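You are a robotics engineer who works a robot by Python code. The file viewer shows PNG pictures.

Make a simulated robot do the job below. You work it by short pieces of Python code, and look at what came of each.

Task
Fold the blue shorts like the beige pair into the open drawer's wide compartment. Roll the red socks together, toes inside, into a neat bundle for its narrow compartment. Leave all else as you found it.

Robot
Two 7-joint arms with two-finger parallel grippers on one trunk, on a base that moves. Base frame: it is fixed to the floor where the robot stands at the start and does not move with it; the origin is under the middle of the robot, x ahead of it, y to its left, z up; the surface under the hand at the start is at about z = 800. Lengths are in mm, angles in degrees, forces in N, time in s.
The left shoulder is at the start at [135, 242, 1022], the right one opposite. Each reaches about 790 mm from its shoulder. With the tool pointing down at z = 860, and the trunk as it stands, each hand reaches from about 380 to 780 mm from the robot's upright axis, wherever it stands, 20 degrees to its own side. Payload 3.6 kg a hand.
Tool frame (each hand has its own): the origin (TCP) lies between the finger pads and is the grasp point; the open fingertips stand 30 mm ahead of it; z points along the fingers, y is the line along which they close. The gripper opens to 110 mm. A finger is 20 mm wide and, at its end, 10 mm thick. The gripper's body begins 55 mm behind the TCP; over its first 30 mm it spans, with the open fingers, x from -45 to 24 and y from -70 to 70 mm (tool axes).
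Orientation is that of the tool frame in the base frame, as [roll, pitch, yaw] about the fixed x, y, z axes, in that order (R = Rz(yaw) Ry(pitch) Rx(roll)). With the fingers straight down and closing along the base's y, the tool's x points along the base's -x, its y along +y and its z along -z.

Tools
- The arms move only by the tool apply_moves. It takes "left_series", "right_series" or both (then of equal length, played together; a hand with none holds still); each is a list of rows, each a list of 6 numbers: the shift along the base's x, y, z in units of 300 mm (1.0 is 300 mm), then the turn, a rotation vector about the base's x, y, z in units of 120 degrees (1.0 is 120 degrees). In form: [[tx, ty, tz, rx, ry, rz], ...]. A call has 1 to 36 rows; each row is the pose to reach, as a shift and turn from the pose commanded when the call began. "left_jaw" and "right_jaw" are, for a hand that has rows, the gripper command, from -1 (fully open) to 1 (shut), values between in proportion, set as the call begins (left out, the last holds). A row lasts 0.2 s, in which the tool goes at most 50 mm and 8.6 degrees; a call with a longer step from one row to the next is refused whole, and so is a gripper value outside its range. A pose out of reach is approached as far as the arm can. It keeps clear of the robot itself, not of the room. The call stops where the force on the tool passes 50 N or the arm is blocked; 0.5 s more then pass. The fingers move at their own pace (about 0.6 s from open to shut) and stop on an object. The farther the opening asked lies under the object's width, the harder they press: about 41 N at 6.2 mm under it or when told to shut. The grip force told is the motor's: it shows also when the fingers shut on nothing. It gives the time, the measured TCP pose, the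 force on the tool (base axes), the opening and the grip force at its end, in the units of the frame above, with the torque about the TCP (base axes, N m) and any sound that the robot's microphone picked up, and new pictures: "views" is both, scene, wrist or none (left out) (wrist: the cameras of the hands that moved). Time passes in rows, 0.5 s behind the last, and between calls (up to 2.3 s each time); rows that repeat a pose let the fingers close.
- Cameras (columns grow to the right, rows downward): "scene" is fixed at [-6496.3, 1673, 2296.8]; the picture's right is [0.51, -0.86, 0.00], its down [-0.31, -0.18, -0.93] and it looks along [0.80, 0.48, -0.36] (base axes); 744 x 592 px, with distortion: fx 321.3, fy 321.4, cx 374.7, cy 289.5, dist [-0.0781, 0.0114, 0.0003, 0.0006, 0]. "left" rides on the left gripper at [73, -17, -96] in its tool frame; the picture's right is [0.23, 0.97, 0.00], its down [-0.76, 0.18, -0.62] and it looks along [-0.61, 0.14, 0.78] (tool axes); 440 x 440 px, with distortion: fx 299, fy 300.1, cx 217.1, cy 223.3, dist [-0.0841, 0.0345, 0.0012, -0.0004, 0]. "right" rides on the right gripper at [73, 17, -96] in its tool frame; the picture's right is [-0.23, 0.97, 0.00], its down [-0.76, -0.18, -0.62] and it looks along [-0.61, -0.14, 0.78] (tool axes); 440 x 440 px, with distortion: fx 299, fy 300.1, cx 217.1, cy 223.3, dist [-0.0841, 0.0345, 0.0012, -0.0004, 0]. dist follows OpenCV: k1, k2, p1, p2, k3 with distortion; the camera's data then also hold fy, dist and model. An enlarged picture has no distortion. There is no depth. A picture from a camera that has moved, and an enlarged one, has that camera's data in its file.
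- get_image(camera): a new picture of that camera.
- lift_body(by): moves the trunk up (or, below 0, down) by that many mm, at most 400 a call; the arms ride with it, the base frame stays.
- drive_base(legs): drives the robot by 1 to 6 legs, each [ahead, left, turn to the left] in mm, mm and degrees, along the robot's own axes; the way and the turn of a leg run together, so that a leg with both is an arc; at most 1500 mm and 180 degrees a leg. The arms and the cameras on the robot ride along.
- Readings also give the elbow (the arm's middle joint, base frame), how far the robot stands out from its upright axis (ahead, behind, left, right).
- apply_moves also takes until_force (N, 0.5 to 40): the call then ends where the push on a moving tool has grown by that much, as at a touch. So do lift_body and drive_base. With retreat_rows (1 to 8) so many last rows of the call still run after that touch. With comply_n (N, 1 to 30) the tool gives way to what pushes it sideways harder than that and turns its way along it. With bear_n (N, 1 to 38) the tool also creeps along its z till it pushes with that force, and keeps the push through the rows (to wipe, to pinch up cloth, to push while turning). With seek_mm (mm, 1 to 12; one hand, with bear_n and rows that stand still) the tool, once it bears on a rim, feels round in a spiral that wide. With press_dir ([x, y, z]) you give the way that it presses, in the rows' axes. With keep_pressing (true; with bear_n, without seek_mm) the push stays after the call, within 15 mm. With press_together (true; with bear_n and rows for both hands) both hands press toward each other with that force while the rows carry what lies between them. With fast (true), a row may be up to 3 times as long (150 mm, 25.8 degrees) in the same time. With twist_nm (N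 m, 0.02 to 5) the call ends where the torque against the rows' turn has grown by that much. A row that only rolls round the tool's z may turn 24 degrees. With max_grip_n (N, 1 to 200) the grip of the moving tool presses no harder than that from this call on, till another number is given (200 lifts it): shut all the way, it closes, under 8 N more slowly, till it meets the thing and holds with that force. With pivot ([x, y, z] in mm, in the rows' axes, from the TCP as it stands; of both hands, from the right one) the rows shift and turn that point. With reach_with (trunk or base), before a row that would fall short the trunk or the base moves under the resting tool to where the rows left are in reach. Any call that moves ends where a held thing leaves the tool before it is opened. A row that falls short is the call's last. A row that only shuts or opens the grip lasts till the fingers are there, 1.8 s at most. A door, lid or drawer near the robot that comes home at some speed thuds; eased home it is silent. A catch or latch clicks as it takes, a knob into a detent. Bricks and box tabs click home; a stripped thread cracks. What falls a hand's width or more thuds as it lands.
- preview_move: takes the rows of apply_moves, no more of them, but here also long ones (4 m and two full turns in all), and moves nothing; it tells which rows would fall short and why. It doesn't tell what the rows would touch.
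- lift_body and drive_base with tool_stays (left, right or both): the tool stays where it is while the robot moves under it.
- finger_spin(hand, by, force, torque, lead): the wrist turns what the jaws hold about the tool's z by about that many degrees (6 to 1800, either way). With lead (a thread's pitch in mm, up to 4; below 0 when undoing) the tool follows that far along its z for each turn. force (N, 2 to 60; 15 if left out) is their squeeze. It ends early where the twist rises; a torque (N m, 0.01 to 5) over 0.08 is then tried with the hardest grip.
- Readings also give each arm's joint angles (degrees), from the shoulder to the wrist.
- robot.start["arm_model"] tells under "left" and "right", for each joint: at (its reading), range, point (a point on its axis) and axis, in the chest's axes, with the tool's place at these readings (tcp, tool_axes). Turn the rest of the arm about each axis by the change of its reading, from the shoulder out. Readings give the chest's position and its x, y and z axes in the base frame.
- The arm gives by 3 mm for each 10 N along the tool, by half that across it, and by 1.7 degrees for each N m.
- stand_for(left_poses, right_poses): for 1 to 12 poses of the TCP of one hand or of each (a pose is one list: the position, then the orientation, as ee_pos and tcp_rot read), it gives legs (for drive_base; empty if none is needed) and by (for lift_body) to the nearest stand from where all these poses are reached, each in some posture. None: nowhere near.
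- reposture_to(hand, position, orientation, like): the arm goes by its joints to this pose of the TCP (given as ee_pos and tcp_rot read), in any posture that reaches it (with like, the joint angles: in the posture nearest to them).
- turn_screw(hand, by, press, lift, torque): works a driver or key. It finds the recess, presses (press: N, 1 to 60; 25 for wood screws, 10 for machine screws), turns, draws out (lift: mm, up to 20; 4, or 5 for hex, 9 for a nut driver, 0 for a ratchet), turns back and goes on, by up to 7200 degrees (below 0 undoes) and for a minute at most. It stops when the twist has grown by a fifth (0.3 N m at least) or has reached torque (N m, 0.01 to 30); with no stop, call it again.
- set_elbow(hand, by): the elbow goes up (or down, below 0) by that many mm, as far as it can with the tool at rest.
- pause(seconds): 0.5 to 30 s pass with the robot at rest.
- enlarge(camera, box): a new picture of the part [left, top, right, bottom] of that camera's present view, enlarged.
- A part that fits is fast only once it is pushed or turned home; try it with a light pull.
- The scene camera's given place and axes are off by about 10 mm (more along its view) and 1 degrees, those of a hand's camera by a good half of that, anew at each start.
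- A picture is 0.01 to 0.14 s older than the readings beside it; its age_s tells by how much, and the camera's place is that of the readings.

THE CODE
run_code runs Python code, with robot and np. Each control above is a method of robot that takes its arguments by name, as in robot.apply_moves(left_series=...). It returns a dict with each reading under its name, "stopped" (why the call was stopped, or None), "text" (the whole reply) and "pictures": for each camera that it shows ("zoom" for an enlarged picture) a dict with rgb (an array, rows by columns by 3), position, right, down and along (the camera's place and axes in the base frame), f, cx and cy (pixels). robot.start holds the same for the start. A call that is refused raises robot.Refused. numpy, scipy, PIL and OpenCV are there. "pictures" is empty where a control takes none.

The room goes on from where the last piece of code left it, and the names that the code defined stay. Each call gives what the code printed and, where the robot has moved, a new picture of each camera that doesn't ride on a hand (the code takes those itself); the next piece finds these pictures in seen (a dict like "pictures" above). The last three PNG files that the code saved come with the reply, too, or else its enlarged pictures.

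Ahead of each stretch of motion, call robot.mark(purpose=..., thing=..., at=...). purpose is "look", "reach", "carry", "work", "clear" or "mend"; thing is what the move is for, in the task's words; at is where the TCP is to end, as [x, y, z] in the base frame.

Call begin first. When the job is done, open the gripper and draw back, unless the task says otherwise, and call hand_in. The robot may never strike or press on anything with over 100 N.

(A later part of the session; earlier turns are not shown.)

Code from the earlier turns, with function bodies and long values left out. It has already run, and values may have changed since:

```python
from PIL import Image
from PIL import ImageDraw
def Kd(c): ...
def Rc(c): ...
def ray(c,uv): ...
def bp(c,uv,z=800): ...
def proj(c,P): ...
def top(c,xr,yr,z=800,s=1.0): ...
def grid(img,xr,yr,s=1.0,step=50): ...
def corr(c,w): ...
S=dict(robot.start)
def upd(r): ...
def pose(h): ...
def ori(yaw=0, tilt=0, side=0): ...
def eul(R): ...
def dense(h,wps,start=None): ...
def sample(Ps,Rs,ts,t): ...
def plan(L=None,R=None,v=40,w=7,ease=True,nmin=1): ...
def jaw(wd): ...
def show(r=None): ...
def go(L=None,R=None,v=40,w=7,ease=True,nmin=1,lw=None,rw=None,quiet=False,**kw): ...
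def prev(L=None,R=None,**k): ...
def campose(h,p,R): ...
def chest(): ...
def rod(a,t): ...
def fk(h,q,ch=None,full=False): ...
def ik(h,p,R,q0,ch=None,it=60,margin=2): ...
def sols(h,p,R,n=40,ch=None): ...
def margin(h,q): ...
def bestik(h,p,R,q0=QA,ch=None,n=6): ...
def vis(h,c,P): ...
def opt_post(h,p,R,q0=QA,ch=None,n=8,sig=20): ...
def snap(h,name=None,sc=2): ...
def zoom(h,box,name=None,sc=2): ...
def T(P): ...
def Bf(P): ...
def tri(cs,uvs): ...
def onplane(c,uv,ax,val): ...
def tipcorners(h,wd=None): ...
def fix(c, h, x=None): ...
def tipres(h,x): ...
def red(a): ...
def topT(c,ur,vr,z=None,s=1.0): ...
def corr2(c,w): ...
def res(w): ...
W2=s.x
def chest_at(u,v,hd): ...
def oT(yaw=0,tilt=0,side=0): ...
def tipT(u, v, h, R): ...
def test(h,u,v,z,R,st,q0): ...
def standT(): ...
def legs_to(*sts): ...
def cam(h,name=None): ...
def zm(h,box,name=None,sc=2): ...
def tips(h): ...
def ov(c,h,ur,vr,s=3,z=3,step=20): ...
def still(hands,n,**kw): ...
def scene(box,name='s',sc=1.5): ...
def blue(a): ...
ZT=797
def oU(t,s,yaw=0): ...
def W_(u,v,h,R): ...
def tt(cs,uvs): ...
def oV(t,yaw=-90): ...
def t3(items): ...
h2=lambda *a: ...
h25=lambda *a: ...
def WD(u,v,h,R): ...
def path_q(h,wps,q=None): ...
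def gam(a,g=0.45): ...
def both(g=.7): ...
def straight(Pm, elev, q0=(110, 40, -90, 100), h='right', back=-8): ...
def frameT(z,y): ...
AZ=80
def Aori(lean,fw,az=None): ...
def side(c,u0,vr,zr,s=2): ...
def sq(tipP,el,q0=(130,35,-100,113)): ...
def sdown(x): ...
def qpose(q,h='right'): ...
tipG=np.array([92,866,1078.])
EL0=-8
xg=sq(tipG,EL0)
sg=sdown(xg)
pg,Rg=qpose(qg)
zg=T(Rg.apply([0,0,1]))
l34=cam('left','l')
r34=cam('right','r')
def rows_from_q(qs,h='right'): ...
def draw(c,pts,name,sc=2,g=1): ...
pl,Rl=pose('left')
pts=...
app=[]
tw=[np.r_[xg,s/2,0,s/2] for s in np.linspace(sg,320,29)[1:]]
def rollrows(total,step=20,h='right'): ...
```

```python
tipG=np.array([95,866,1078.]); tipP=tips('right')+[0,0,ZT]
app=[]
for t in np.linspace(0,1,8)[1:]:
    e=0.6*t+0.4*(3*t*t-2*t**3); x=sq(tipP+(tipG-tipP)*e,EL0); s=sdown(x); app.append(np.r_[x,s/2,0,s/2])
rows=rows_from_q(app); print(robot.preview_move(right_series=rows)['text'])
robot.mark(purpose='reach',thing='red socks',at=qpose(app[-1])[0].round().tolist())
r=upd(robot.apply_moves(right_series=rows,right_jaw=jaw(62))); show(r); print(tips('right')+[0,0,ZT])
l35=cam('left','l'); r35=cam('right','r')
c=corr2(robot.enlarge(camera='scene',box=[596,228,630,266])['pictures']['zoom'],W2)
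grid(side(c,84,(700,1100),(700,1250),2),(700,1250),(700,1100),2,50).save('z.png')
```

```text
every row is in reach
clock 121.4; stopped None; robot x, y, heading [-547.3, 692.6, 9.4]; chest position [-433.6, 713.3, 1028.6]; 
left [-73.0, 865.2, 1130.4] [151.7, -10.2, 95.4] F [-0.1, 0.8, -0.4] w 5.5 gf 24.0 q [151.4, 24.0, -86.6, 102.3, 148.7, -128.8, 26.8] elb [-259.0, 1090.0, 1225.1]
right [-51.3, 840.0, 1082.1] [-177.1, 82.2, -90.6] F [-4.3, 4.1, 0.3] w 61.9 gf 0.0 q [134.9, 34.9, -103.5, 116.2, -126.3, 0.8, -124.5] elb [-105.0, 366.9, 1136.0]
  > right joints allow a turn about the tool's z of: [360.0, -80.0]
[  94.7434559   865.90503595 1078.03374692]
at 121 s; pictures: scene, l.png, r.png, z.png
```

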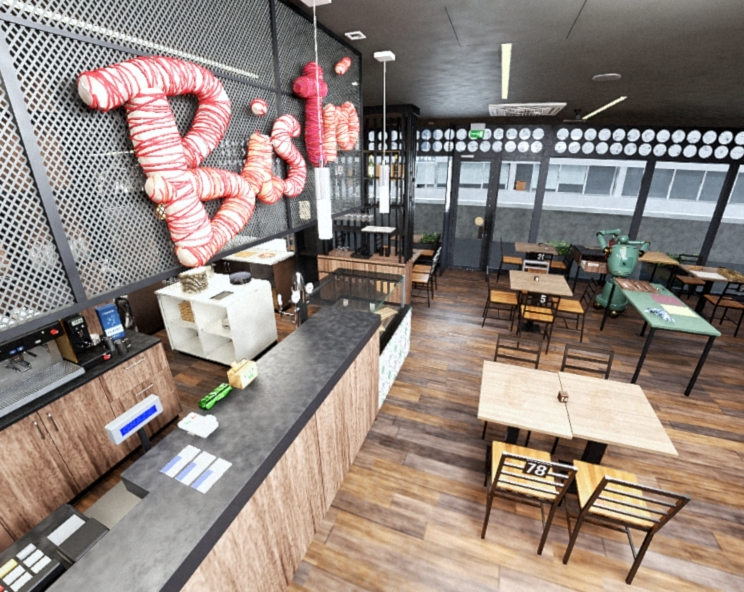

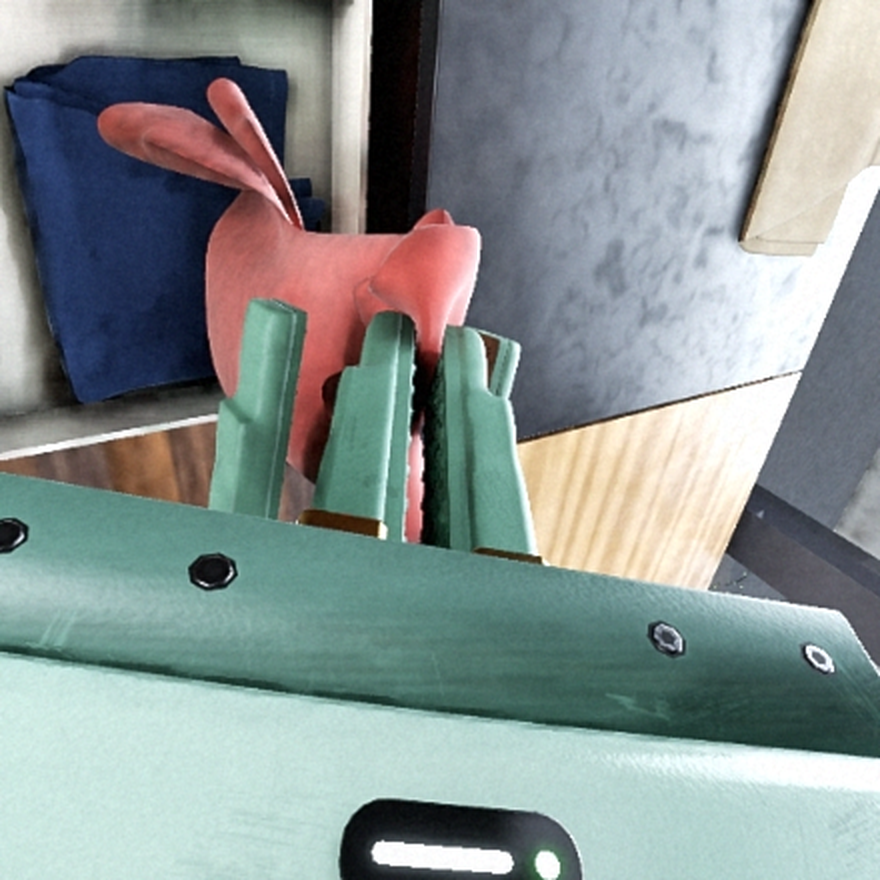

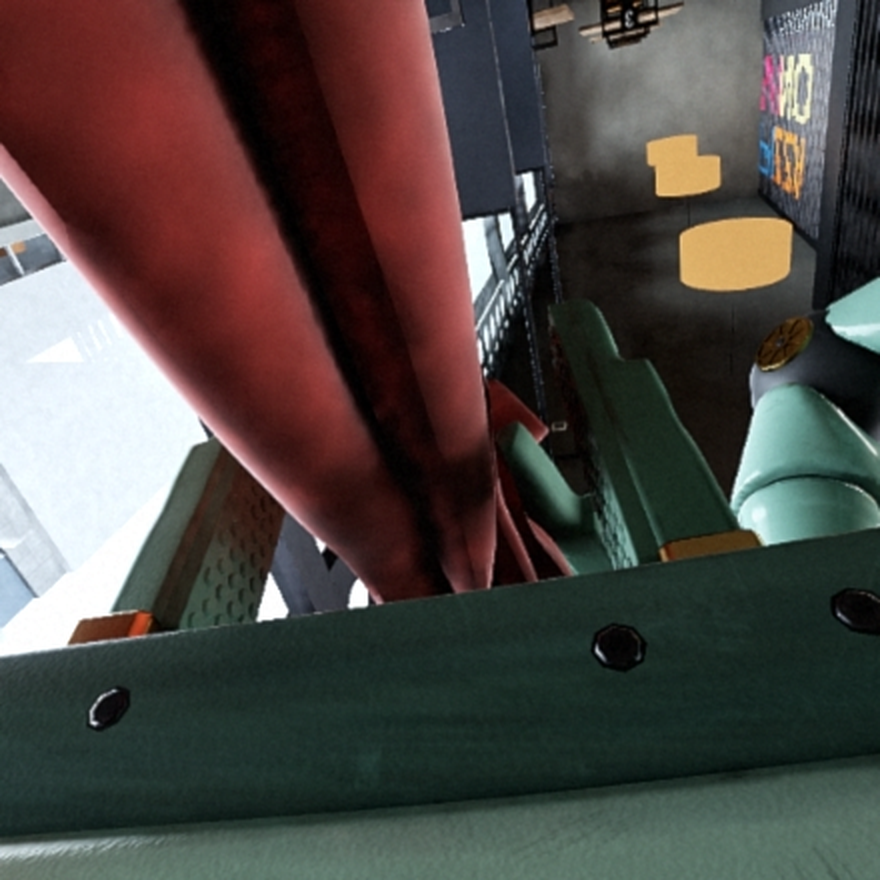

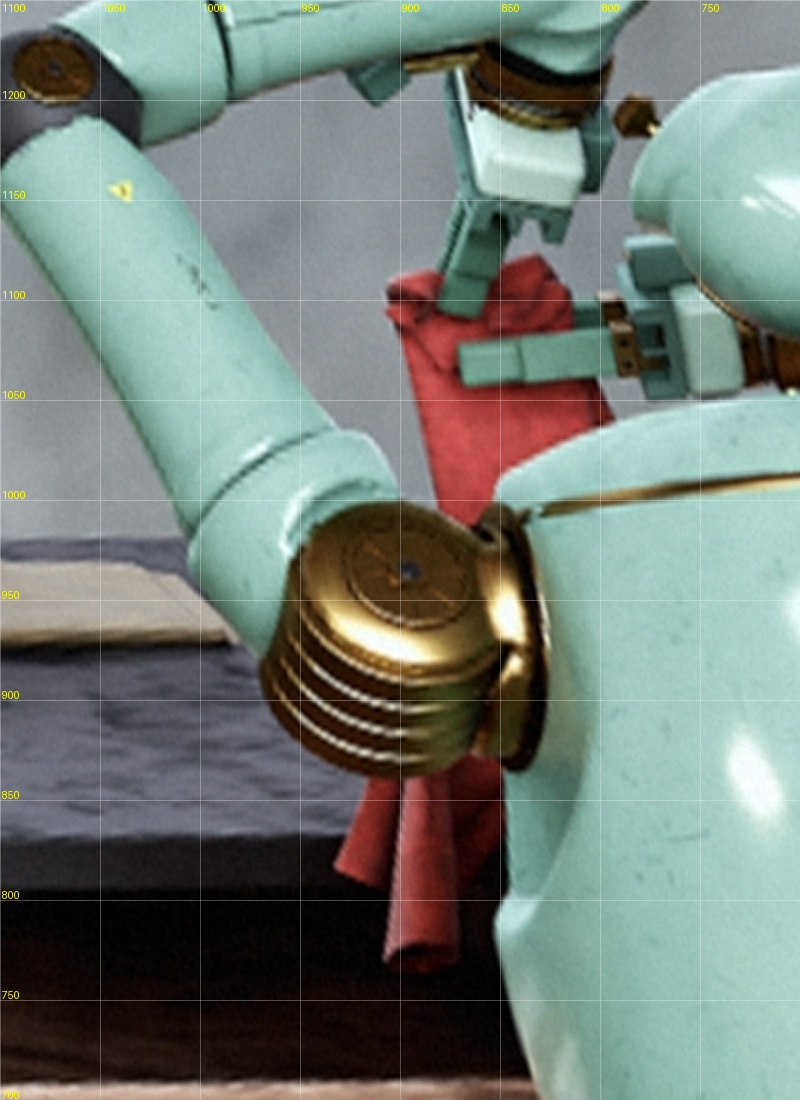

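```python
tipG=np.array([94,861,1072.]); tipP=tips('right')+[0,0,ZT]; EL=-17
app=[]
for t in (0.5,1):
    x=sq(tipP+(tipG-tipP)*t,EL0+(EL-EL0)*t); s=sdown(x); app.append(np.r_[x,s/2,0,s/2])
print(app[-1].round())
rows=rows_from_q(app); print(robot.preview_move(right_series=rows)['text'])
robot.mark(purpose='reach',thing='red socks',at=qpose(app[-1])[0].round().tolist())
r=upd(robot.apply_moves(right_series=rows)); show(r)
still(['right'],4,rw=0,max_grip_n=25)
l36=cam('left','l'); r36=cam('right','r')
def sideview(name='z',box=[596,228,630,266],u0=90):
    c=corr2(robot.enlarge(camera='scene',box=box)['pictures']['zoom'],W2)
    grid(side(c,u0,(720,1060),(850,1250),2.5),(850,1250),(720,1060),2.5,50).save(name+'.png')
sideview()
```

```text
[ 152.   30. -117.  117. -119.    0. -119.]
every row is in reach
clock 122.3; stopped None; robot x, y, heading [-547.3, 692.6, 9.4]; chest position [-433.9, 713.1, 1028.6]; 
left [-73.4, 865.1, 1130.5] [151.6, -10.2, 95.4] F [0.0, 0.5, -0.3] w 5.5 gf 24.9 q [151.4, 24.0, -86.6, 102.3, 148.7, -128.8, 26.8] elb [-258.9, 1090.0, 1224.0]
right [-52.9, 835.6, 1081.6] [-178.3, 72.8, -95.9] F [-3.7, 3.2, 0.1] w 61.9 gf 0.1 q [152.9, 29.8, -118.3, 116.6, -119.5, -1.1, -117.4] elb [-143.0, 383.0, 1209.8]
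  > right joints allow a turn about the tool's z of: [360.0, -100.0]
clock 125.2; stopped None; robot x, y, heading [-547.3, 692.6, 9.4]; chest position [-433.8, 713.2, 1028.6]; 
left [-73.0, 865.2, 1130.5] [151.6, -10.2, 95.5] F [1.1, 0.9, 0.1] w 5.5 gf 24.3 q [151.4, 24.0, -86.6, 102.3, 148.6, -128.8, 26.8] elb [-258.9, 1090.0, 1224.0]
right [-52.6, 835.7, 1081.5] [-178.4, 72.9, -95.8] F [-5.4, 2.8, 0.7] w 5.5 gf 25.2 q [153.0, 29.7, -118.5, 116.5, -119.4, -1.4, -117.3] elb [-143.0, 383.0, 1209.8]
  > right joints allow a turn about the tool's z of: [360.0, -100.0]
[ 85.4 869.  307.5] [ 94.4 860.3 275.7]
at 126 s; pictures: scene, l.png, r.png, z.png
```

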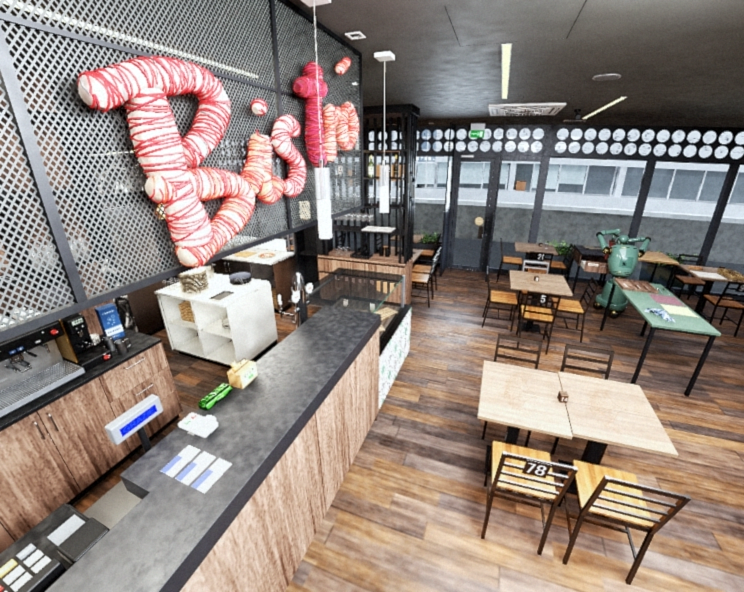

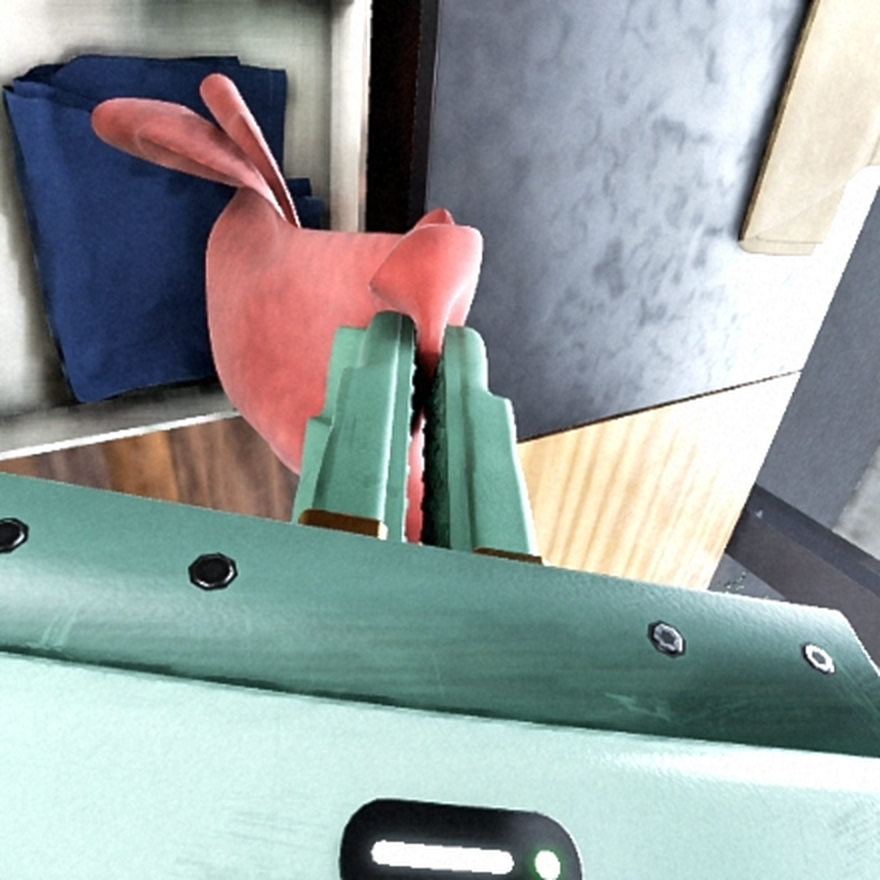

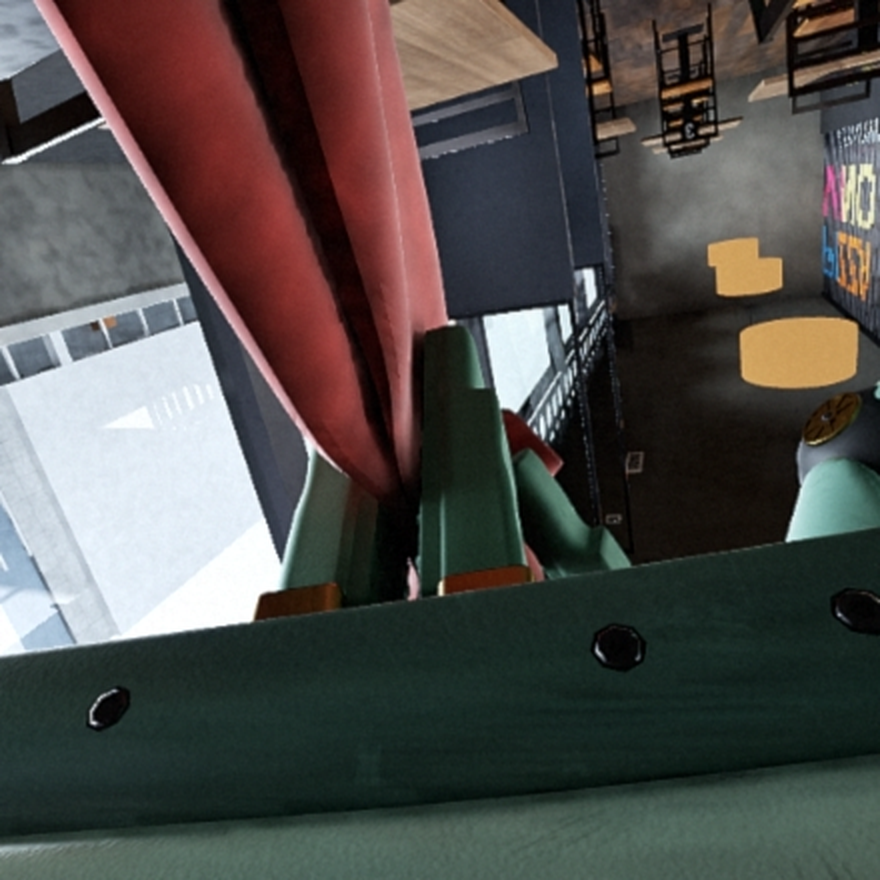

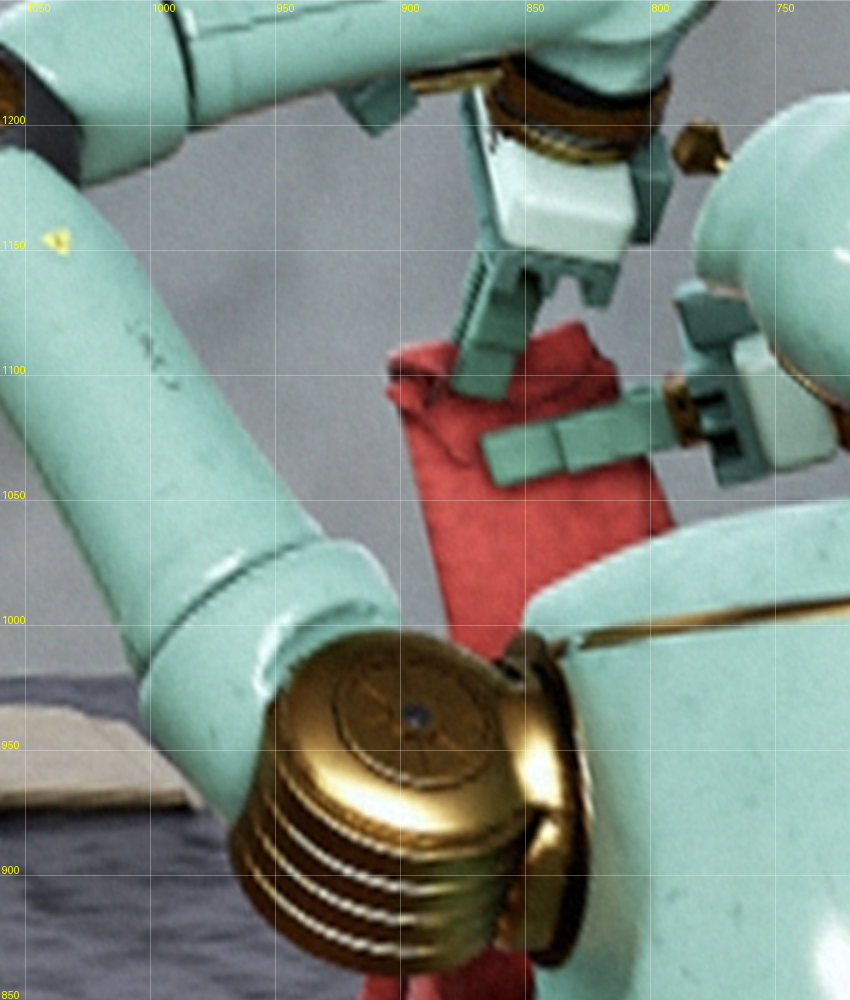

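```python
print(S.keys())
for h in ['left','right']:
    print(h, pose(h), tips(h))
```

```text
dict_keys(['stopped', 'text', 'clock', 'left_ee_pos', 'left_tcp_rot', 'left_force', 'left_wrist_torque', 'left_grip_width', 'left_finger_force', 'left_joint angles', 'left_elbow', 'right_ee_pos', 'right_tcp_rot', 'right_force', 'right_wrist_torque', 'right_grip_width', 'right_finger_force', 'right_joint angles', 'right_elbow', 'trunk travel left (down, up)', 'robot x, y, heading', 'stands out', 'chest position', 'chest axes', 'pictures', 'arm_model', "left joints allow a turn about the tool's z of", "right joints allow a turn about the tool's z of", 'stopped in row 4 (right hand)', 'left_mean force', 'right_mean force', 'stopped in row 6 (left hand)', 'stopped in row 4 (left hand)'])
left (array([ -73. ,  865.2, 1130.5]), Rotation.from_matrix(array([[-9.43309687e-02,  8.83671530e-01,  4.58504412e-01],
                            [ 9.79664567e-01,  4.72548694e-04,  2.00641754e-01],
                            [ 1.77084740e-01,  4.68107258e-01, -8.65746262e-01]]))) [ 85.36029192 869.04922821 307.52761214]
right (array([ -52.6,  835.7, 1081.5]), Rotation.from_matrix(array([[-0.02971463, -0.9917959 ,  0.12432994],
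                            [-0.29253505,  0.12756758,  0.94770763],
                            [-0.95579301, -0.00821009, -0.29392568]]))) [ 94.42291287 860.34608227 275.6822295 ]
at 126 s; pictures: none, as the robot has not moved
```

```python
both(); sideview('z')
print(S['left_joint angles'],S['right_joint angles'],S["right joints allow a turn about the tool's z of"], S['chest position'])
print(S['text'])
```

```text
[151.4, 24.0, -86.6, 102.3, 148.6, -128.8, 26.8] [153.0, 29.7, -118.5, 116.5, -119.4, -1.4, -117.3] [360.0, -100.0] [-433.8, 713.2, 1028.6]
clock: 0.0
left_ee_pos: [351.3, 447.4, 1015.4]
left_tcp_rot: [-179.5, 0.0, 180.0]
left_force: [0.0, 0.0, 0.0]
left_wrist_torque: [0.0, 0.0, 0.0]
left_grip_width: 109.9
left_finger_force: 0.0
left_joint angles: [44.1, 138.6, -21.2, 120.1, 162.7, -95.1, 34.3]
left_elbow: [63.0, 455.9, 1239.0]
right_ee_pos: [349.9, 2.8, 953.7]
right_tcp_rot: [179.8, -0.1, -180.0]
right_force: [0.0, 0.0, 0.0]
right_wrist_torque: [0.0, 0.0, 0.0]
right_grip_width: 109.9
right_finger_force: 0.0
right_joint angles: [130.4, 12.0, -83.1, 121.1, -100.3, 107.1, -104.1]
right_elbow: [424.1, -278.1, 1140.1]
trunk travel left (down, up): [-142.0, 621.0]
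robot x, y, heading: [-2.2, -0.6, 0.1]
stands out: [500.0, 270.0, 530.0, 340.0]
chest position: [117.0, 0.3, 1028.0]
chest axes: [[0.9461, -0.0001, -0.3239], [0.0, 1.0, -0.0002], [0.3239, 0.0002, 0.9461]]
at 126 s; pictures: l.png, r.png, z.png
```

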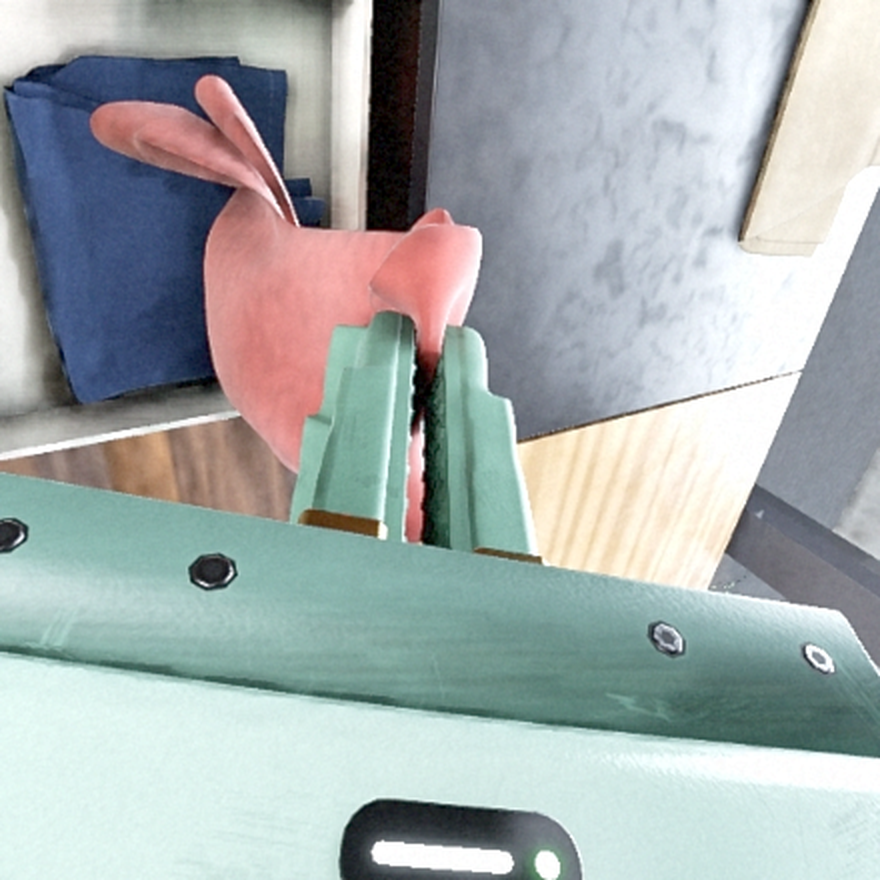

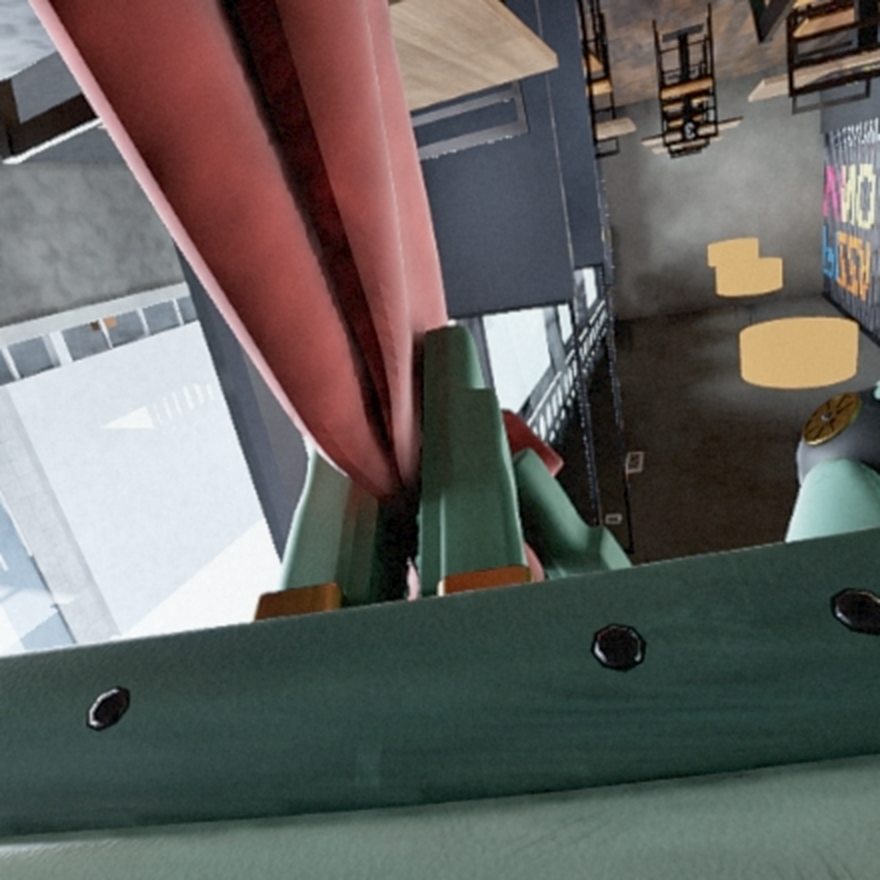

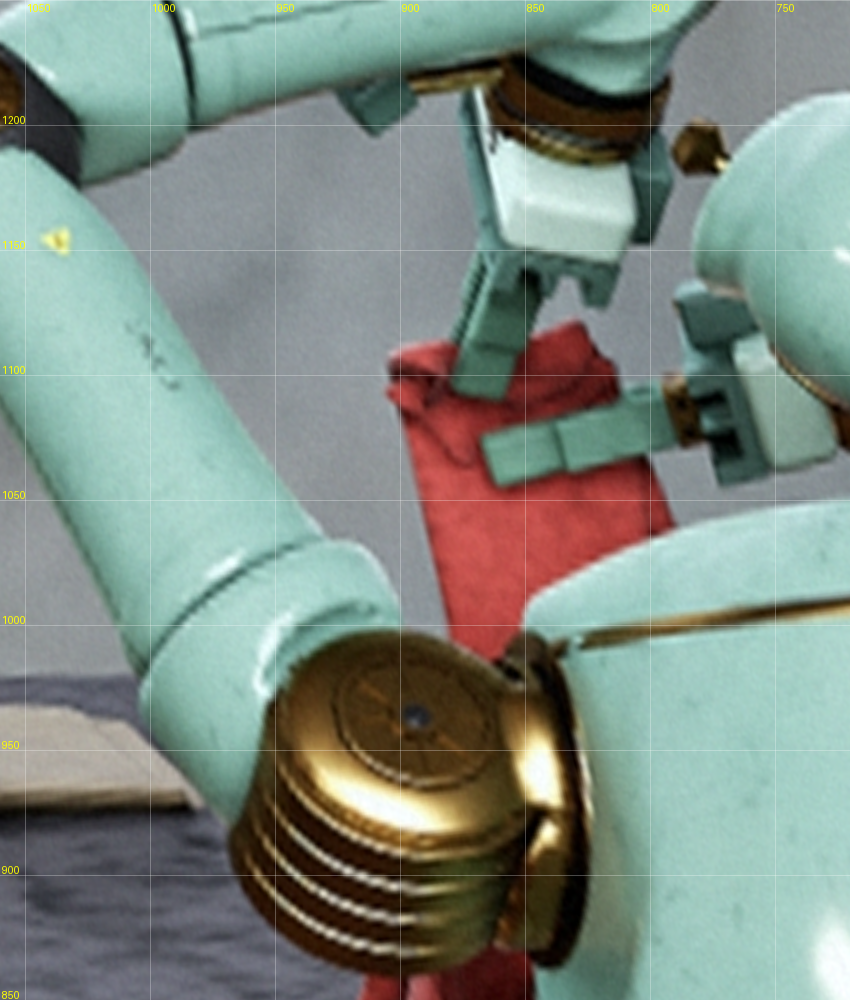

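```python
print(AZ)
for (u,v,z,lean,fw) in [(115,985,1135,5,-22),(100,990,1130,12,-25)]:
    Rw=Aori(lean,fw)
    wps=[W_(92,905,1125-ZT,Aori(11,18)),W_(u,v,z-ZT,Rw)]
    path_q('left',wps)
    c=campose('left',*wps[-1]); 
    P=np.array([Bf(p) for p in [(94,860,1073),(94,860,1120),(80,800,1090),(60,850,950),(60,850,780),(100,900,1090)]])
    print(T(c['position']).round(),proj(c,P).round().tolist(),vis('left',c,P))
    prev(L=wps)
```

```text
80
left 0.2 [ 154.   26.  -90.   92.  162. -136.   19.] elb [ -84. 1126. 1229.] wr [  19.  875. 1330.]
left 152.1 [ 156.   32. -107.   64.  162. -136.  -12.] elb [ -96. 1157. 1222.] wr [ 130. 1037. 1357.]
[ 159. 1039. 1264.] [[210.0, 286.0], [188.0, 324.0], [187.0, 340.0], [220.0, 224.0], [253.0, 180.0], [212.0, 262.0]] [False False False  True  True  True]
8 rows: left hand would fall short: row 3, 4, 5, 6, 7, 8 (row 3: joint 5 at its end (1 is at the shoulder); short by 11.0 mm and 5.0 degrees; the last pose is in reach with the trunk moved by 50.0 mm; with reach_with the robot looks for a place from which the rows are in reach)
left 0.2 [ 154.   26.  -90.   92.  162. -136.   19.] elb [ -84. 1126. 1229.] wr [  19.  875. 1330.]
left 169.7 [ 168.   27. -136.   70.  162. -126.  -31.] elb [-127. 1139. 1259.] wr [ 134. 1035. 1326.]
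[ 150. 1026. 1263.] [[226.0, 320.0], [203.0, 360.0], [200.0, 380.0], [234.0, 257.0], [266.0, 214.0], [230.0, 292.0]] [False False False  True  True False]
8 rows: left hand would fall short: row 3, 4, 5, 6, 7, 8 (row 3: joint 5 at its end (1 is at the shoulder); short by 15.0 mm and 6.0 degrees; the last pose is in reach with the trunk moved by 50.0 mm; with reach_with the robot looks for a place from which the rows are in reach)
at 126 s; pictures: scene
```

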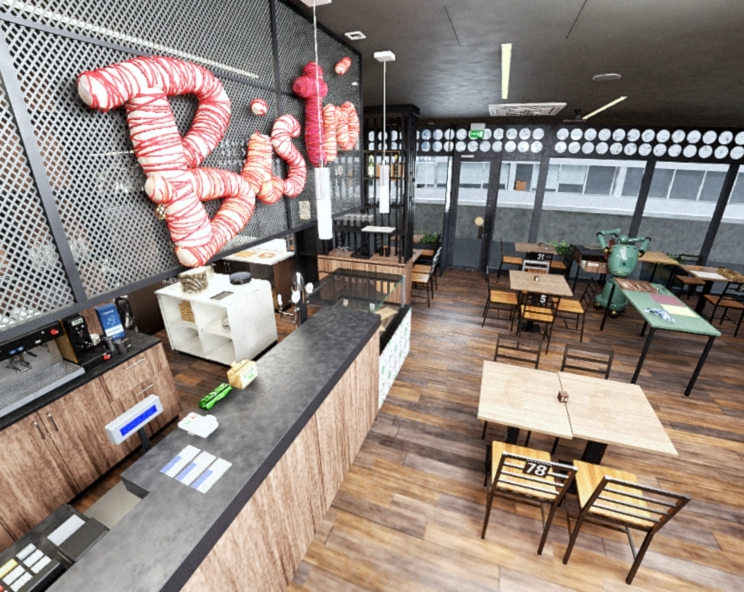

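```python
def pq(h,wps,q=None,start=None,n=6):
    q=np.array(S[h+'_joint angles']) if q is None else np.array(q,float)
    Ps,Rs=dense(h,wps,start); ts=np.arange(len(Ps)); p,R=sample(Ps,Rs,ts,np.linspace(0,ts[-1],n*len(wps)+1)); em=0
    for i in range(len(p)):
        q,e=ik(h,p[i],R[i],q,it=20); em=max(em,e)
        if em>5: break
    return q,em
P=np.array([Bf(p) for p in [(94,860,1073),(94,860,1120),(80,810,1090),(60,850,950),(60,850,780),(100,900,1090)]])
res=[]
import itertools,time
t0=time.time()
for u,v,z in [(60,990,1120),(120,990,1120),(0,980,1120),(180,980,1120),(100,1020,1070),(0,1000,1070)]:
  for az in [50,80,110,140]:
    for lean in [-20,-5,12,30]:
      for fw in [10,-5,-20,-35]:
        wp=W_(u,v,z-ZT,Aori(lean,fw,az))
        c=campose('left',*wp); vv=vis('left',c,P)
        if vv.sum()<4: continue
        q,e=pq('left',[wp])
        if e<2: res.append((vv.sum(),u,v,z,az,lean,fw,q.round()))
print(time.time()-t0,len(res))
for r in sorted(res,key=lambda r:-r[0])[:40]: print(r)
```

```text
0.7093253135681152 3
(np.int64(4), 60, 990, 1120, 110, -20, 10, array([ 156.,   53.,  -92.,  103.,  162., -117.,   24.]))
(np.int64(4), 60, 990, 1120, 140, -20, 10, array([ 162.,   50.,  -96.,  107.,  157., -119.,   58.]))
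(np.int64(4), 120, 990, 1120, 110, -20, 10, array([ 144.,   47.,  -83.,   90.,  157., -123.,   23.]))
at 126 s; pictures: none, as the robot has not moved
```

```python
res=[]
t0=time.time()
for u,v,z in itertools.product([-40,30,100,170],[980,1040,1100],[980,1050,1120,1180]):
  for az in [50,80,110,140,170]:
    for lean in [-60,-45,-30,-15,0,15]:
      for fw in [25,10,-5,-20,-35,-50]:
        wp=W_(u,v,z-ZT,Aori(lean,fw,az))
        c=campose('left',*wp); vv=vis('left',c,P)
        if vv.sum()<5: continue
        q,e=pq('left',[W_(92,915,1125-ZT,Aori(8,22)),wp],n=4)
        if e<2: res.append((int(vv.sum()),u,v,z,az,lean,fw,q.round(),T(c['position']).round()))
print(time.time()-t0,len(res))
for r in sorted(res,key=lambda r:(-r[0],abs(r[5])+abs(r[4]-80)+abs(r[6])))[:50]: print(r)
```

```text
15.807317733764648 140
(6, 30, 980, 1120, 80, -15, 25, array([ 142.,   57.,  -68.,  113.,  159., -122.,    6.]), array([ -10., 1091., 1206.]))
(6, 100, 980, 1180, 80, -15, 25, array([ 144.,   45.,  -71.,   88.,  160., -131.,    0.]), array([  60., 1091., 1266.]))
(6, 100, 1040, 1120, 80, -30, 25, array([ 126.,   61.,  -59.,   94.,  160., -120.,  -18.]), array([  76., 1172., 1179.]))
(6, 170, 1040, 1180, 80, -30, 25, array([ 134.,   44.,  -63.,   64.,  162., -133.,  -20.]), array([ 146., 1172., 1239.]))
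(6, 30, 980, 1180, 50, 15, 25, array([ 168.,   47.,  -91.,  105.,  162., -126.,  -20.]), array([  -3., 1057., 1300.]))
(6, 30, 980, 1180, 110, -15, 25, array([ 168.,   48.,  -92.,  105.,  162., -124.,   32.]), array([ -60., 1056., 1266.]))
(6, 100, 980, 1180, 110, -15, 25, array([ 155.,   43.,  -84.,   94.,  154., -128.,   28.]), array([  10., 1056., 1266.]))
(6, -40, 980, 1120, 110, -30, 25, array([ 154.,   67.,  -70.,  130.,  158., -111.,   35.]), array([-126., 1082., 1179.]))
(6, -40, 1040, 1120, 110, -30, 25, array([ 168.,   78.,  -86.,  127.,  162., -113.,   22.]), array([-126., 1142., 1179.]))
(6, 30, 1040, 1180, 110, -30, 25, array([ 153.,   64.,  -73.,  107.,  159., -122.,   22.]), array([ -56., 1142., 1239.]))
(6, 100, 1100, 1180, 110, -30, 25, array([ 145.,   63.,  -71.,   92.,  154., -125.,    7.]), array([  14., 1202., 1239.]))
(6, -40, 1040, 1050, 110, -45, 25, array([126., 101., -59., 140., 150., -84.,  -7.]), array([-117., 1161., 1077.]))
(6, -40, 1100, 1050, 110, -45, 25, array([127., 107., -64., 132., 157., -91., -19.]), array([-117., 1221., 1077.]))
(6, -40, 1100, 980, 110, -60, 25, array([116., 121., -82., 134., 162., -68., -61.]), array([-104., 1231.,  973.]))
(6, -40, 1040, 1050, 140, -45, -20, array([142.,  97., -79., 133., 159., -91.,  43.]), array([-149., 1128., 1091.]))
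(6, -40, 980, 1120, 170, -30, -35, array([168.,  77., -92., 128., 160., -92.,  92.]), array([-159., 1029., 1189.]))
(6, -40, 1040, 1050, 140, -60, -50, array([149., 111., -96., 135., 162., -71.,  39.]), array([-158., 1125., 1063.]))
(6, 30, 980, 1120, 170, -30, -50, array([133.,  77., -70., 121., 152., -80.,  82.]), array([ -86., 1046., 1180.]))
(5, 100, 980, 1180, 80, 0, 25, array([ 152.,   40.,  -80.,   90.,  160., -138.,    8.]), array([  45., 1063., 1287.]))
(5, 170, 980, 1180, 80, -15, 25, array([ 139.,   36.,  -69.,   72.,  153., -133.,   -9.]), array([ 130., 1091., 1266.]))
(5, 30, 980, 1120, 80, -30, 25, array([ 129.,   62.,  -59.,  112.,  160., -112.,   -6.]), array([   6., 1112., 1179.]))
(5, 100, 980, 1120, 80, -30, 25, array([ 125.,   54.,  -59.,   98.,  154., -115.,  -12.]), array([  76., 1112., 1179.]))
(5, 100, 980, 1180, 80, -30, 25, array([ 135.,   49.,  -62.,   87.,  162., -123.,   -8.]), array([  76., 1112., 1239.]))
(5, 170, 980, 1120, 80, -30, 25, array([ 123.,   45.,  -58.,   82.,  149., -118.,  -19.]), array([ 146., 1112., 1179.]))
(5, 30, 980, 1120, 50, 15, 25, array([ 146.,   50.,  -71.,  117.,  160., -136.,   -3.]), array([  -3., 1057., 1240.]))
(5, 30, 980, 1120, 80, -45, 25, array([ 105.,   61.,  -33.,  110.,  162., -111.,  -10.]), array([  23., 1124., 1147.]))
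(5, 30, 980, 1120, 110, -30, 10, array([ 146.,   60.,  -76.,  112.,  160., -112.,   28.]), array([ -41., 1088., 1189.]))
(5, 100, 980, 1120, 80, -45, 25, array([ 115.,   57.,  -51.,   96.,  159., -107.,  -23.]), array([  93., 1124., 1147.]))
(5, 100, 980, 1120, 110, -30, 10, array([ 140.,   53.,  -75.,   99.,  154., -113.,   20.]), array([  29., 1088., 1189.]))
(5, 100, 980, 1180, 50, 15, 25, array([ 146.,   40.,  -71.,   94.,  158., -144.,  -12.]), array([  67., 1057., 1300.]))
(5, 100, 980, 1180, 110, -30, 10, array([ 148.,   47.,  -78.,   87.,  162., -121.,   22.]), array([  29., 1088., 1249.]))
(5, 100, 1040, 1050, 80, -45, 25, array([ 102.,   68.,  -49.,   99.,  160., -104.,  -38.]), array([  93., 1184., 1077.]))
(5, 100, 1040, 1120, 110, -30, 10, array([ 140.,   60.,  -76.,   96.,  158., -119.,   15.]), array([  29., 1148., 1189.]))
(5, 170, 980, 1050, 80, -60, 10, array([  91.,   35.,  -22.,   73.,  162., -135.,   -8.]), array([ 179., 1126., 1047.]))
(5, 170, 980, 1120, 80, -45, 25, array([ 115.,   47.,  -52.,   78.,  156., -113.,  -28.]), array([ 163., 1124., 1147.]))
(5, 170, 980, 1180, 80, -45, 25, array([ 126.,   41.,  -55.,   66.,  162., -122.,  -24.]), array([ 163., 1124., 1207.]))
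(5, 170, 1040, 1120, 80, -45, 25, array([ 115.,   49.,  -48.,   71.,  162., -124.,  -29.]), array([ 163., 1184., 1147.]))
(5, 30, 1040, 1050, 110, -45, -5, array([  96.,   77.,  -38.,  114.,  162., -106.,   14.]), array([ -31., 1167., 1089.]))
(5, 100, 980, 1120, 110, -45, -5, array([ 130.,   59.,  -71.,   95.,  161., -103.,   14.]), array([  39., 1107., 1159.]))
(5, -40, 980, 1120, 110, -45, 10, array([140.,  76., -64., 127., 161., -97.,  23.]), array([-110., 1104., 1154.]))
(5, -40, 1040, 1050, 110, -45, 10, array([128.,  95., -65., 132., 160., -93.,   2.]), array([-110., 1164., 1084.]))
(5, 30, 980, 1120, 110, -45, 10, array([133.,  69., -64., 117., 154., -97.,  16.]), array([ -40., 1104., 1154.]))
(5, 30, 980, 1120, 110, -30, 25, array([ 144.,   62.,  -70.,  122.,  148., -109.,   27.]), array([ -56., 1082., 1179.]))
(5, 30, 980, 1180, 110, -30, 25, array([ 153.,   57.,  -73.,  110.,  155., -117.,   28.]), array([ -56., 1082., 1239.]))
(5, 30, 1040, 1120, 110, -45, 10, array([ 133.,   76.,  -65.,  112.,  160., -104.,    9.]), array([ -40., 1164., 1154.]))
(5, 30, 1040, 1120, 110, -30, 25, array([ 144.,   71.,  -70.,  119.,  152., -114.,   19.]), array([ -56., 1142., 1179.]))
(5, 30, 1100, 1050, 110, -45, 10, array([121.,  90., -66., 114., 159., -98., -10.]), array([ -40., 1224., 1084.]))
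(5, 30, 1100, 1180, 110, -30, 25, array([ 168.,   71.,  -92.,  102.,  162., -121.,    9.]), array([ -56., 1202., 1239.]))
(5, 100, 980, 1050, 80, -60, 25, array([ 91.,  62., -42., 100., 162., -94., -43.]), array([ 110., 1126., 1043.]))
(5, 100, 980, 1120, 110, -45, 10, array([127.,  61., -64., 104., 148., -98.,  10.]), array([  30., 1104., 1154.]))
at 126 s; pictures: none, as the robot has not moved
```

```python
def visL(c,P):
    uv=proj(c,P); d=(np.array(P)-c['position'])@np.array(c['along'])
    return (d>0)&(uv>=10).all(1)&(uv[:,0]<430)&(uv[:,1]<232+0.16*uv[:,0])
res=[]
t0=time.time()
for u,v,z in itertools.product([-40,30,100,170],[980,1040,1100],[900,980,1050,1120]):
  for az in [50,80,110,140,170]:
    for lean in [-75,-60,-45,-30,-15,0]:
      for fw in [10,-5,-20,-35,-50,-65]:
        wp=W_(u,v,z-ZT,Aori(lean,fw,az))
        c=campose('left',*wp); vv=visL(c,P)
        if vv.sum()<4 or not vv[0]: continue
        q,e=pq('left',[W_(92,915,1125-ZT,Aori(8,22)),wp],n=4)
        if e<2: res.append((int(vv.sum()),u,v,z,az,lean,fw,q.round(),T(c['position']).round(),round(np.degrees((wp[1]*pose('left')[1].inv()).magnitude()))))
print(time.time()-t0,len(res))
for r in sorted(res,key=lambda r:(-r[0],r[-1]))[:50]: print(r)
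```

```text
24.47522783279419 390
(6, -40, 1100, 900, 110, -75, 10, array([ 154.,  128., -126.,  124.,  162.,  -85.,  -53.]), array([ -98., 1229.,  860.]), 82)
(6, -40, 980, 1050, 170, -30, -35, array([158.,  85., -91., 140., 150., -84.,  88.]), array([-159., 1029., 1119.]), 113)
(6, -40, 980, 1120, 170, -30, -35, array([168.,  77., -92., 128., 160., -92.,  92.]), array([-159., 1029., 1189.]), 113)
(6, -40, 1040, 1050, 170, -30, -35, array([158.,  94., -91., 134., 157., -96.,  81.]), array([-159., 1089., 1119.]), 113)
(6, 30, 1040, 900, 110, -75, -50, array([ 14.,  57.,  14., 112., 162., -89.,   9.]), array([ -55., 1159.,  889.]), 118)
(6, -40, 1040, 980, 140, -60, -50, array([126., 117., -95., 139., 162., -60.,  15.]), array([-158., 1125.,  993.]), 121)
(6, -40, 1100, 900, 140, -60, -50, array([ 135.,  123., -115.,  127.,  162.,  -73.,    2.]), array([-158., 1185.,  913.]), 121)
(6, -40, 1100, 980, 140, -60, -50, array([ 162.,  124., -114.,  128.,  162.,  -89.,   34.]), array([-158., 1185.,  993.]), 121)
(6, -40, 980, 1050, 170, -30, -50, array([148.,  94., -88., 140., 151., -72.,  78.]), array([-156., 1046., 1110.]), 124)
(6, -40, 1040, 1050, 170, -30, -50, array([138., 102., -79., 133., 161., -83.,  68.]), array([-156., 1106., 1110.]), 124)
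(6, 30, 980, 1050, 170, -30, -50, array([140.,  85., -90., 129., 146., -67.,  71.]), array([ -86., 1046., 1110.]), 124)
(6, -40, 1040, 980, 140, -60, -65, array([ 150.,  120., -116.,  136.,  162.,  -69.,   32.]), array([-156., 1128.,  995.]), 134)
(6, -40, 1040, 1050, 140, -60, -65, array([ 20.,  52.,  48., 134., 158., -94.,  76.]), array([-156., 1128., 1065.]), 134)
(6, 30, 980, 980, 140, -60, -65, array([ 131.,   97., -110.,  134.,  162.,  -39.,   14.]), array([ -86., 1068.,  995.]), 134)
(6, -40, 1040, 1120, 170, -45, -65, array([148., 107., -79., 136., 155., -69.,  80.]), array([-173., 1091., 1151.]), 142)
(5, 30, 980, 1120, 110, -30, 10, array([ 146.,   60.,  -76.,  112.,  160., -112.,   28.]), array([ -41., 1088., 1189.]), 45)
(5, 100, 980, 1120, 110, -30, 10, array([ 140.,   53.,  -75.,   99.,  154., -113.,   20.]), array([  29., 1088., 1189.]), 45)
(5, 100, 1040, 1120, 110, -30, 10, array([ 140.,   60.,  -76.,   96.,  158., -119.,   15.]), array([  29., 1148., 1189.]), 45)
(5, 170, 980, 1120, 110, -30, 10, array([ 135.,   45.,  -74.,   83.,  149., -115.,   13.]), array([  99., 1088., 1189.]), 45)
(5, -40, 980, 1120, 110, -45, 10, array([140.,  76., -64., 127., 161., -97.,  23.]), array([-110., 1104., 1154.]), 57)
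(5, -40, 1040, 1050, 110, -45, 10, array([128.,  95., -65., 132., 160., -93.,   2.]), array([-110., 1164., 1084.]), 57)
(5, 30, 980, 1120, 110, -45, 10, array([133.,  69., -64., 117., 154., -97.,  16.]), array([ -40., 1104., 1154.]), 57)
(5, 30, 1040, 1120, 110, -45, 10, array([ 133.,   76.,  -65.,  112.,  160., -104.,    9.]), array([ -40., 1164., 1154.]), 57)
(5, 100, 980, 1120, 110, -45, 10, array([127.,  61., -64., 104., 148., -98.,  10.]), array([  30., 1104., 1154.]), 57)
(5, 100, 1040, 1120, 110, -45, 10, array([ 127.,   67.,  -64.,  100.,  155., -104.,    4.]), array([  30., 1164., 1154.]), 57)
(5, 100, 1100, 1120, 110, -45, 10, array([ 128.,   71.,  -66.,   92.,  160., -112.,   -2.]), array([  30., 1224., 1154.]), 57)
(5, 170, 1040, 1120, 110, -45, 10, array([ 124.,   57.,  -64.,   84.,  150., -107.,   -2.]), array([ 100., 1164., 1154.]), 57)
(5, 170, 1100, 1120, 110, -45, 10, array([ 126.,   60.,  -65.,   76.,  156., -114.,   -7.]), array([ 100., 1224., 1154.]), 57)
(5, -40, 980, 1120, 140, -30, 10, array([ 168.,   61.,  -86.,  127.,  162., -114.,   69.]), array([-155., 1038., 1189.]), 62)
(5, 30, 980, 1120, 140, -30, 10, array([ 160.,   57.,  -88.,  118.,  152., -111.,   60.]), array([ -85., 1038., 1189.]), 62)
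(5, 100, 980, 1120, 110, -45, -5, array([ 130.,   59.,  -71.,   95.,  161., -103.,   14.]), array([  39., 1107., 1159.]), 66)
(5, -40, 980, 1120, 140, -45, 10, array([ 161.,   72.,  -75.,  136.,  150., -102.,   64.]), array([-162., 1052., 1154.]), 67)
(5, -40, 1040, 1120, 140, -45, 10, array([ 159.,   82.,  -74.,  133.,  155., -109.,   54.]), array([-162., 1112., 1154.]), 67)
(5, -40, 1100, 1120, 140, -45, 10, array([ 158.,   90.,  -74.,  127.,  160., -116.,   45.]), array([-162., 1172., 1154.]), 67)
(5, 30, 980, 1120, 140, -45, 10, array([150.,  67., -76., 128., 138., -99.,  56.]), array([ -92., 1052., 1154.]), 67)
(5, 30, 1040, 1120, 140, -45, 10, array([ 148.,   77.,  -75.,  125.,  143., -102.,   46.]), array([ -92., 1112., 1154.]), 67)
(5, 30, 1100, 1120, 140, -45, 10, array([ 147.,   84.,  -74.,  120.,  147., -107.,   36.]), array([ -92., 1172., 1154.]), 67)
(5, -40, 980, 1050, 110, -60, 10, array([111.,  99., -57., 141., 154., -63., -14.]), array([-105., 1111., 1047.]), 69)
(5, -40, 1040, 1050, 110, -60, 10, array([140., 104., -83., 133., 162., -79., -17.]), array([-105., 1171., 1047.]), 69)
(5, -40, 1100, 980, 110, -60, 10, array([143., 115., -98., 129., 162., -87., -31.]), array([-105., 1231.,  977.]), 69)
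(5, 30, 980, 1050, 110, -60, 10, array([103.,  86., -54., 130., 146., -64., -13.]), array([ -35., 1111., 1047.]), 69)
(5, 30, 1040, 1050, 110, -60, 10, array([104.,  94., -57., 123., 158., -71., -25.]), array([ -35., 1171., 1047.]), 69)
(5, 30, 1040, 1120, 110, -60, 10, array([116.,  85., -55., 115., 161., -85.,  -9.]), array([ -35., 1171., 1117.]), 69)
(5, 30, 1100, 1050, 110, -60, 10, array([ 168.,   98., -117.,  114.,  162.,  -88.,  -23.]), array([ -35., 1231., 1047.]), 69)
(5, 100, 1040, 1050, 110, -60, 10, array([ 99.,  81., -53., 110., 152., -75., -23.]), array([  35., 1171., 1047.]), 69)
(5, 100, 1100, 1050, 110, -60, 10, array([101.,  85., -56., 102., 161., -84., -31.]), array([  35., 1231., 1047.]), 69)
(5, 100, 1100, 1120, 110, -60, 10, array([107.,  76., -48.,  94., 162., -98., -15.]), array([  35., 1231., 1117.]), 69)
(5, 170, 1100, 1050, 110, -60, 10, array([100.,  71., -53.,  86., 156., -90., -29.]), array([ 105., 1231., 1047.]), 69)
(5, 30, 980, 1120, 140, -30, -5, array([ 157.,   60.,  -89.,  112.,  159., -107.,   57.]), array([ -73., 1053., 1194.]), 71)
(5, 170, 980, 1050, 80, -60, 10, array([  91.,   35.,  -22.,   73.,  162., -135.,   -8.]), array([ 179., 1126., 1047.]), 74)
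at 126 s; pictures: none, as the robot has not moved
```

```python
for (u,v,z,az,lean,fw) in [(110,1000,1105,95,-40,18),(120,1010,1100,100,-45,12),(110,1010,1090,105,-48,10)]:
    wps=[W_(95,925,1122-ZT,Aori(2,26,83)),W_(u,v,z-ZT,Aori(lean,fw,az))]
    c=campose('left',*wps[-1]); print(T(c['position']).round(),proj(c,P).round().tolist(),visL(c,P),pq('left',wps))
    prev(L=wps)
```

```text
[  67. 1133. 1147.] [[157.0, 199.0], [163.0, 249.0], [143.0, 228.0], [108.0, 89.0], [95.0, -42.0], [170.0, 205.0]] [ True  True  True  True False  True] (array([ 122.09445983,   60.29863096,  -60.08875972,   99.33532854,
        152.27778662, -105.83957325,   -7.38975055]), np.float64(0.26767628263557036))
8 rows: every row is in reach
[  72. 1144. 1134.] [[137.0, 190.0], [138.0, 240.0], [121.0, 215.0], [101.0, 70.0], [102.0, -76.0], [149.0, 200.0]] [ True  True  True  True False  True] (array([ 120.28341329,   61.57406928,  -60.93421439,   96.18594968,
        154.23363479, -103.37339831,   -6.40270305]), np.float64(0.28773232725701))
9 rows: every row is in reach
[  52. 1142. 1117.] [[137.0, 190.0], [136.0, 241.0], [116.0, 212.0], [102.0, 63.0], [107.0, -98.0], [151.0, 204.0]] [ True  True  True  True False  True] (array([117.82641355,  66.02860148, -60.22354539, 102.20261222,
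       151.47210406, -96.37564388,  -4.14945393]), np.float64(0.2845284781514494))
9 rows: every row is in reach
at 126 s; pictures: scene
```

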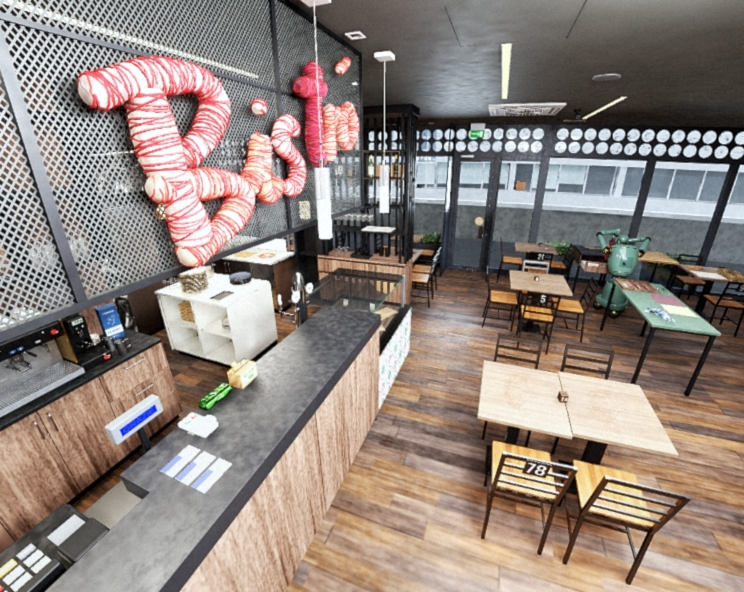

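```python
wps=[W_(95,925,1120-ZT,Aori(2,26,83)),W_(110,1000,1080-ZT,Aori(-38,18,95))]
r=prev(L=wps)
assert 'every row' in r['text']
robot.mark(purpose='clear',thing='red socks',at=wps[-1][0].round().tolist())
a=plan(L=wps)
a['left_series']=[[0]*6]*2+a['left_series']
r=upd(robot.apply_moves(**a,left_jaw=jaw(100))); show(r)
both(); sideview('z')
```

```text
8 rows: every row is in reach
clock 129.2; stopped None; robot x, y, heading [-547.3, 692.6, 9.4]; chest position [-433.5, 713.3, 1027.4]; 
left [-68.3, 1020.3, 1103.1] [157.4, 35.9, 90.6] F [-0.2, 0.7, 0.0] w 99.6 gf 0.1 q [120.0, 61.7, -60.5, 102.9, 149.4, -103.8, -7.9] elb [-337.9, 1241.0, 1068.1]
right [-53.3, 835.8, 1081.1] [-178.5, 72.8, -96.0] F [-3.8, 3.4, 0.1] w 5.3 gf 24.9 q [153.2, 29.8, -118.4, 116.7, -119.3, -1.2, -117.3] elb [-142.8, 383.0, 1209.0]
  > left joints allow a turn about the tool's z of: [210.0, -200.0]
at 129 s; pictures: scene, l.png, r.png, z.png
```

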